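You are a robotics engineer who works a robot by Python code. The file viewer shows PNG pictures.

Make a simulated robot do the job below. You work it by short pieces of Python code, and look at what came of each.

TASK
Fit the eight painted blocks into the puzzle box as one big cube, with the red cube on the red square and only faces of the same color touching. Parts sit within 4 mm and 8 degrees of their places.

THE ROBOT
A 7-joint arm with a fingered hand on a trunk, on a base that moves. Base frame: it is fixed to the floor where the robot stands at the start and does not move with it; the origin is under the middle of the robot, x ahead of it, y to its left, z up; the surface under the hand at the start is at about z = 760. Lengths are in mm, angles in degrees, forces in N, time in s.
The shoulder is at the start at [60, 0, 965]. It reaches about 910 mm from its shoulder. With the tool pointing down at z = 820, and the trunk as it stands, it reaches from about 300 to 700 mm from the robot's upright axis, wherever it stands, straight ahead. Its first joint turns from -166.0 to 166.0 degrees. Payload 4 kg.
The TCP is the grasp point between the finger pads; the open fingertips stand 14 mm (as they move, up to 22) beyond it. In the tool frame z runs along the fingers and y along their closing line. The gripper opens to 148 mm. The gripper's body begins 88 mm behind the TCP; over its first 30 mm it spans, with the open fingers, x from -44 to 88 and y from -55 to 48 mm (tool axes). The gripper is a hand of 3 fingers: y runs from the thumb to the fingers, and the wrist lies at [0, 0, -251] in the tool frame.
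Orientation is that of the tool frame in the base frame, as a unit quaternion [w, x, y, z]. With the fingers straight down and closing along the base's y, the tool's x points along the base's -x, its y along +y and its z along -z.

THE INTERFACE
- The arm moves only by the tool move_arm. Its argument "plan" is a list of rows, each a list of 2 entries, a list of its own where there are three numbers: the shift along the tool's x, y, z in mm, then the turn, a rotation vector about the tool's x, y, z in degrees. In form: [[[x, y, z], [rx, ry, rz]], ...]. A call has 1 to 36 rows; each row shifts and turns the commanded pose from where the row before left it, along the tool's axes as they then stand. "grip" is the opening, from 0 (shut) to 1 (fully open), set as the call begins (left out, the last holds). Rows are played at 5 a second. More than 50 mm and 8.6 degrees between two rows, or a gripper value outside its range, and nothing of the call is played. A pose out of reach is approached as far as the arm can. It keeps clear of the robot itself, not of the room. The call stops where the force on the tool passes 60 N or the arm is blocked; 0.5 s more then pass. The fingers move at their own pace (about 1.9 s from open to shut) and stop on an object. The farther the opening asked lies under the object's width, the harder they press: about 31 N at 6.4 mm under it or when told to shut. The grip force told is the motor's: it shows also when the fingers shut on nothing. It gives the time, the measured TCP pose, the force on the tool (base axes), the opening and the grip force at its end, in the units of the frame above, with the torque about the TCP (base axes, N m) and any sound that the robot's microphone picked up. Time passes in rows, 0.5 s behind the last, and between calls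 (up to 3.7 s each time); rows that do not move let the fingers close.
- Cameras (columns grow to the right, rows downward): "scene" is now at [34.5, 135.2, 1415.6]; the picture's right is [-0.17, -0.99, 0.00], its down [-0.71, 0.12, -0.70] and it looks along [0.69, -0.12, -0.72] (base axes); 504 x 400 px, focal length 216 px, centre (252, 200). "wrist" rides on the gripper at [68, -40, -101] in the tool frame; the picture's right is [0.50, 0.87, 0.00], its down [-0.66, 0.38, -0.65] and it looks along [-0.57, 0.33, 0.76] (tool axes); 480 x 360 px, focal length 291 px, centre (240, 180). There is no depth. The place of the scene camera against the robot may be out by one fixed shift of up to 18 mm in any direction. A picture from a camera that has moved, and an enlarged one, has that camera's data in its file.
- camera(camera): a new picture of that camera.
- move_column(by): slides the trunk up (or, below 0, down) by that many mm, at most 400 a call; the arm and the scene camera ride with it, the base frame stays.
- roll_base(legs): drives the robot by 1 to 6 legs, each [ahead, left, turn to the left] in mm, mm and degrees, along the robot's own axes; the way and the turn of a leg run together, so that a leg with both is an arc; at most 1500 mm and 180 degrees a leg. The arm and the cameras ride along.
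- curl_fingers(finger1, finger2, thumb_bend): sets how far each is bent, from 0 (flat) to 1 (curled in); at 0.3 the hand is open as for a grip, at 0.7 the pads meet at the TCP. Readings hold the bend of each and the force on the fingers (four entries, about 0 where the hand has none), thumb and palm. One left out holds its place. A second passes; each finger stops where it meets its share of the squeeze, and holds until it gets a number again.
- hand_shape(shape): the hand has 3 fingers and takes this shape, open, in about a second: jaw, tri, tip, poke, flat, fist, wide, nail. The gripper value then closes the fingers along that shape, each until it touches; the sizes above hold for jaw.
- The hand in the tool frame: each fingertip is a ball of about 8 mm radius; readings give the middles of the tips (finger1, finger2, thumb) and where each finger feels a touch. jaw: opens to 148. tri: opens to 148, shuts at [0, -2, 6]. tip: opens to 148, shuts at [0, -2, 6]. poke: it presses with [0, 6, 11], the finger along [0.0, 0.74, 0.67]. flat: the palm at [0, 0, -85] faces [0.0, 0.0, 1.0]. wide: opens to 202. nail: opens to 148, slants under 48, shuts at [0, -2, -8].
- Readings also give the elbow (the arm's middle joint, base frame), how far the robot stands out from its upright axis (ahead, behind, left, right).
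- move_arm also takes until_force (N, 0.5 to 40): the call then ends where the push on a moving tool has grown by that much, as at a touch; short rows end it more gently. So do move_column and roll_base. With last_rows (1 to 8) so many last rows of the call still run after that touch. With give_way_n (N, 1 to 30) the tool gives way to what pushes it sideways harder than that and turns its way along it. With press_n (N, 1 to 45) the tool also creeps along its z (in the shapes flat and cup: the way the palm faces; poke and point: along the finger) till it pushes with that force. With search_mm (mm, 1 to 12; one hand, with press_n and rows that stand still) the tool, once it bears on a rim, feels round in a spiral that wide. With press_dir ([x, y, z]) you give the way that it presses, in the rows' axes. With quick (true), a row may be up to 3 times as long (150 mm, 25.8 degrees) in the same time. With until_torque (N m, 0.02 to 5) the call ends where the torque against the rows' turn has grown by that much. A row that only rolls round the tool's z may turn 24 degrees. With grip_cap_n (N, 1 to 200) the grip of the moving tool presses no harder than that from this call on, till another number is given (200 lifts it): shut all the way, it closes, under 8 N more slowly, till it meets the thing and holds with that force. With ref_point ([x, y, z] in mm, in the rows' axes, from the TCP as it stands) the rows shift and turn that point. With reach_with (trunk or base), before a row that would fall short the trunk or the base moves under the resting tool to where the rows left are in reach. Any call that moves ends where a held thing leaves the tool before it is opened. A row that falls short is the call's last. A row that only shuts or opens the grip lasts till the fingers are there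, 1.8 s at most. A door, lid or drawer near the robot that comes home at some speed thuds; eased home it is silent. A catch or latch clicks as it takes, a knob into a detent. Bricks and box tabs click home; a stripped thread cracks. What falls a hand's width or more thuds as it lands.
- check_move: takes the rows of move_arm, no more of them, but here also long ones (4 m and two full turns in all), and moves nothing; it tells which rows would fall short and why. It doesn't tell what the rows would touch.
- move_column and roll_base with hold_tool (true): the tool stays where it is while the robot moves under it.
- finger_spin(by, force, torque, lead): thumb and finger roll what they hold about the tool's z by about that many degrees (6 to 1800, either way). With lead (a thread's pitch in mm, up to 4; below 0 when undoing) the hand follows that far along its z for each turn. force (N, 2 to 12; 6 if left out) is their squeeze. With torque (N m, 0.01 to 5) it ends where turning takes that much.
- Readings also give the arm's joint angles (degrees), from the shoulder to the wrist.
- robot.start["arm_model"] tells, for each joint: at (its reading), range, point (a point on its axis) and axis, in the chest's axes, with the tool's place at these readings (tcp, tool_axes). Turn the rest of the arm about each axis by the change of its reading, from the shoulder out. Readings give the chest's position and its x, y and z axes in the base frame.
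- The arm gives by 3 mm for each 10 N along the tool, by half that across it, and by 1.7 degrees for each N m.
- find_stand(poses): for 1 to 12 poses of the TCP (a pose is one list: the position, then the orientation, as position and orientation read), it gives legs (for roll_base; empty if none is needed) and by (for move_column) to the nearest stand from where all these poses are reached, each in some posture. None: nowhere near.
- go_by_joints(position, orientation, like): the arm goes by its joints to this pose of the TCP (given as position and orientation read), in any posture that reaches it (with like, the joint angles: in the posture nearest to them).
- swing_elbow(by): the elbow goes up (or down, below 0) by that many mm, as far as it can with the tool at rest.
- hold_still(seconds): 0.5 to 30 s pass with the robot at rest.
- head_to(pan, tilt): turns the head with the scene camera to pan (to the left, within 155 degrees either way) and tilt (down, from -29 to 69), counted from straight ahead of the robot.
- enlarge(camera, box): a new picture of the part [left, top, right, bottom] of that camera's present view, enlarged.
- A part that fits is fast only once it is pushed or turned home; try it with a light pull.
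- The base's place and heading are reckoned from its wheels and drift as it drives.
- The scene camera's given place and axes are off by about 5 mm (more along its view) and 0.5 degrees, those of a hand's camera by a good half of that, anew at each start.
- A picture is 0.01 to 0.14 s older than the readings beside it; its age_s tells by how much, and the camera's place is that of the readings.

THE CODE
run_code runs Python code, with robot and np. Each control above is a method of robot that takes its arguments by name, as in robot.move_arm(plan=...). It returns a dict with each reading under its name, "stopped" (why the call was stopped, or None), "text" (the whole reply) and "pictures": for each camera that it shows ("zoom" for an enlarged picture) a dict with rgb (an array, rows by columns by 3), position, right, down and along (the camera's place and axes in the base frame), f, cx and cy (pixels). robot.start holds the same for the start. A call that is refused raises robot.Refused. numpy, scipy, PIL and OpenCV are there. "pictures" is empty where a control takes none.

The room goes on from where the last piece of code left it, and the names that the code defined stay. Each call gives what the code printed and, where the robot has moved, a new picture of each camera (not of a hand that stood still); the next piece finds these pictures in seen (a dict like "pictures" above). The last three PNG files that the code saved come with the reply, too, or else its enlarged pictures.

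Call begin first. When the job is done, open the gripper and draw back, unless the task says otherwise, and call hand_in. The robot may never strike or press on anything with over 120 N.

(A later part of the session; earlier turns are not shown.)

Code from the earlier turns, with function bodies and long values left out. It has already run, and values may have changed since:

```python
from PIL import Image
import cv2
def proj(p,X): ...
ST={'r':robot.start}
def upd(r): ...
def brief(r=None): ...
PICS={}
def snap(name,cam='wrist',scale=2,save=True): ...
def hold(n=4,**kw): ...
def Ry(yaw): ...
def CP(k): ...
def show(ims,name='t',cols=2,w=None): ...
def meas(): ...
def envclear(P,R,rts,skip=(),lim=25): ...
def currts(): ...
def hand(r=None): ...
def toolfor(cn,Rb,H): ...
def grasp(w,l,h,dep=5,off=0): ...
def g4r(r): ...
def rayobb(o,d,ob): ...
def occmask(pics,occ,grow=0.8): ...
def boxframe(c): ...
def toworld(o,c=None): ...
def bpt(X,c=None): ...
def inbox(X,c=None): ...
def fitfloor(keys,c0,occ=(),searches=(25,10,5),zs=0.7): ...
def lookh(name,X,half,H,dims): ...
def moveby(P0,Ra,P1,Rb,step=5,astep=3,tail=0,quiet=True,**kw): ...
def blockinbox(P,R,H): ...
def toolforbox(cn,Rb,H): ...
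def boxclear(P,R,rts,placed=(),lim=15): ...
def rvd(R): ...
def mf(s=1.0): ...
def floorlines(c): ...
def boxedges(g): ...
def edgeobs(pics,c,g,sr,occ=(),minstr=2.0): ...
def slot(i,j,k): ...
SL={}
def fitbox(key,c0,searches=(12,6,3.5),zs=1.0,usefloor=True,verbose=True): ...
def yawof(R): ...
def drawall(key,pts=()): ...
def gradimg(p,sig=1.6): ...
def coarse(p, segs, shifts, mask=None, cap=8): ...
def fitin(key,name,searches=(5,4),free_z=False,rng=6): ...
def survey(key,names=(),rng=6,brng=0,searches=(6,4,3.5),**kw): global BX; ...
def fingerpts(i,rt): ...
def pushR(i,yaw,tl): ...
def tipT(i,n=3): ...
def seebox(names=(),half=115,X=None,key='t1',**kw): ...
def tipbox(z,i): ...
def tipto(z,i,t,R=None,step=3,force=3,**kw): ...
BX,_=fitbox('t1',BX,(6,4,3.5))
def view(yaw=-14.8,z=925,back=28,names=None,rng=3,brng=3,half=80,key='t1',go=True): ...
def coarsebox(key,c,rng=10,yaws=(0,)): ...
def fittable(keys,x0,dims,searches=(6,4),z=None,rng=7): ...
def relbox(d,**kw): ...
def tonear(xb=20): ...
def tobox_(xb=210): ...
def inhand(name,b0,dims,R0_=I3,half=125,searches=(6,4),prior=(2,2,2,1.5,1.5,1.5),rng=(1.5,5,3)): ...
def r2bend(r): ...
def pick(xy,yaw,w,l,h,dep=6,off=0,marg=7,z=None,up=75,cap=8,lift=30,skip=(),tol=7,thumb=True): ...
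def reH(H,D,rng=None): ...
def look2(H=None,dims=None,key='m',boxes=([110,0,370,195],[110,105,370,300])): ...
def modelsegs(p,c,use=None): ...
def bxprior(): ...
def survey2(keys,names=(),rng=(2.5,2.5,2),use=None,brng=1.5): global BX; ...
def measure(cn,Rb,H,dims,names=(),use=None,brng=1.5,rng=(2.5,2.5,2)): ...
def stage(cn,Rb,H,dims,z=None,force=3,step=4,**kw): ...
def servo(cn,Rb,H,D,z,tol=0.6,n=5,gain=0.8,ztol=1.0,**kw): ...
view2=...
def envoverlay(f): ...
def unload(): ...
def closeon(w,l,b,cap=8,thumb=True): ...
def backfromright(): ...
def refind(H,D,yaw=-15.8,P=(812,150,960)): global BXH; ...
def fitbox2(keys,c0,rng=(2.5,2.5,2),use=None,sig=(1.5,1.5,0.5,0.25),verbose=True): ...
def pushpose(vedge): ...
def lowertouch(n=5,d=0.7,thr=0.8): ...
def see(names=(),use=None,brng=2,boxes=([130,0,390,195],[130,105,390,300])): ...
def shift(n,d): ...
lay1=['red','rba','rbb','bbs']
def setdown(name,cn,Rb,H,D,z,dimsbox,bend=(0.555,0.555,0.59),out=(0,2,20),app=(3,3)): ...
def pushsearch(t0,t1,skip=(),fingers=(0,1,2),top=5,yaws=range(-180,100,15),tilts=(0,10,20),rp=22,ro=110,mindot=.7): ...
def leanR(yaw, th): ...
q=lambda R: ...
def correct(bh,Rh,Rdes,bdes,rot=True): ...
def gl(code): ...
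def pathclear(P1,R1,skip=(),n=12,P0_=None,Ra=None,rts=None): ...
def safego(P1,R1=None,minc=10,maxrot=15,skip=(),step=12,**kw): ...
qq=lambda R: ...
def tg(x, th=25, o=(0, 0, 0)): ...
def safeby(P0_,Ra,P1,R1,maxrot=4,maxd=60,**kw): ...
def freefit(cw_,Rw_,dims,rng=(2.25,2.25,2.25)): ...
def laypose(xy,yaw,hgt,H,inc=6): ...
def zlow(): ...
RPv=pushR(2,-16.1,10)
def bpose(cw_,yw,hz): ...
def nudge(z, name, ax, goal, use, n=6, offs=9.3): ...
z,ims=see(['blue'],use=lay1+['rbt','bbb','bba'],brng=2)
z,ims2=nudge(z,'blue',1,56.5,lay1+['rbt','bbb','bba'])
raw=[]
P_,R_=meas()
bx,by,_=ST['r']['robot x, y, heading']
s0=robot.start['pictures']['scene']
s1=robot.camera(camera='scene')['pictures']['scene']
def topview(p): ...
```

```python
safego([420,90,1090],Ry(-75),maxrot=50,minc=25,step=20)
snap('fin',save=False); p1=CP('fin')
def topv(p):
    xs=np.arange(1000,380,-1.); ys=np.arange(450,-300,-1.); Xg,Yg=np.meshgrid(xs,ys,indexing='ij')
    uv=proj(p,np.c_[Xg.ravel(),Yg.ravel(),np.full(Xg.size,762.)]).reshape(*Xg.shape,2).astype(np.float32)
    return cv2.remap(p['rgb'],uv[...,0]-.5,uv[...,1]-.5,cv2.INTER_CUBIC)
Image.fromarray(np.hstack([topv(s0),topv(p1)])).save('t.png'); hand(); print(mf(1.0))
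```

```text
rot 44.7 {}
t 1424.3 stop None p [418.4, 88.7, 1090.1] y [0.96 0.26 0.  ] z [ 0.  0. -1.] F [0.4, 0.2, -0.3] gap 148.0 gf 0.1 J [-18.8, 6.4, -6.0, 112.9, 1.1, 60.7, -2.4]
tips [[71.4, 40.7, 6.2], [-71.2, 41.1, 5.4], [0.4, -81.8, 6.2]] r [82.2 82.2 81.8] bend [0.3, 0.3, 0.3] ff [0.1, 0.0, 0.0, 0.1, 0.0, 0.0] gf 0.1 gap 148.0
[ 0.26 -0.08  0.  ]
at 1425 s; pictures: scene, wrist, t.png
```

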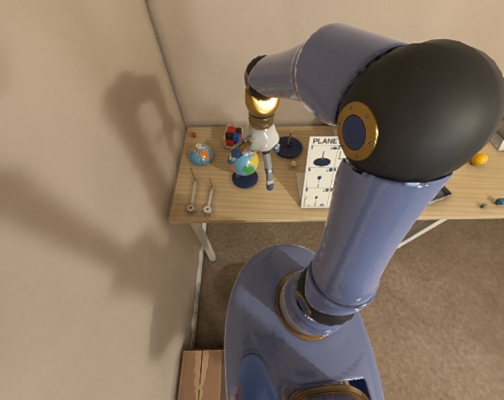

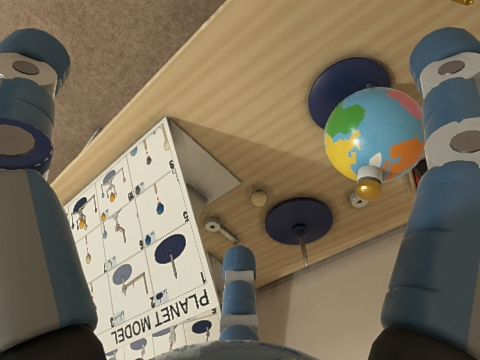

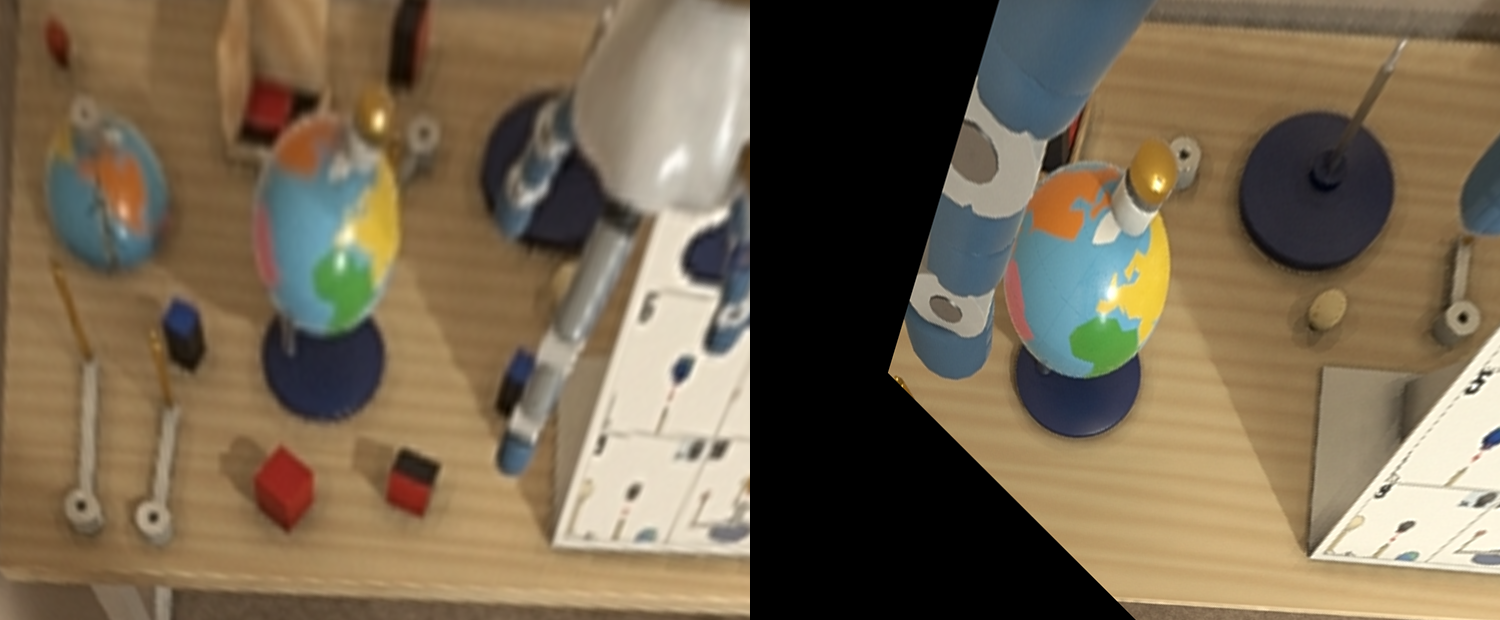

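Request:
hand_in()

```text
Handed in.
```

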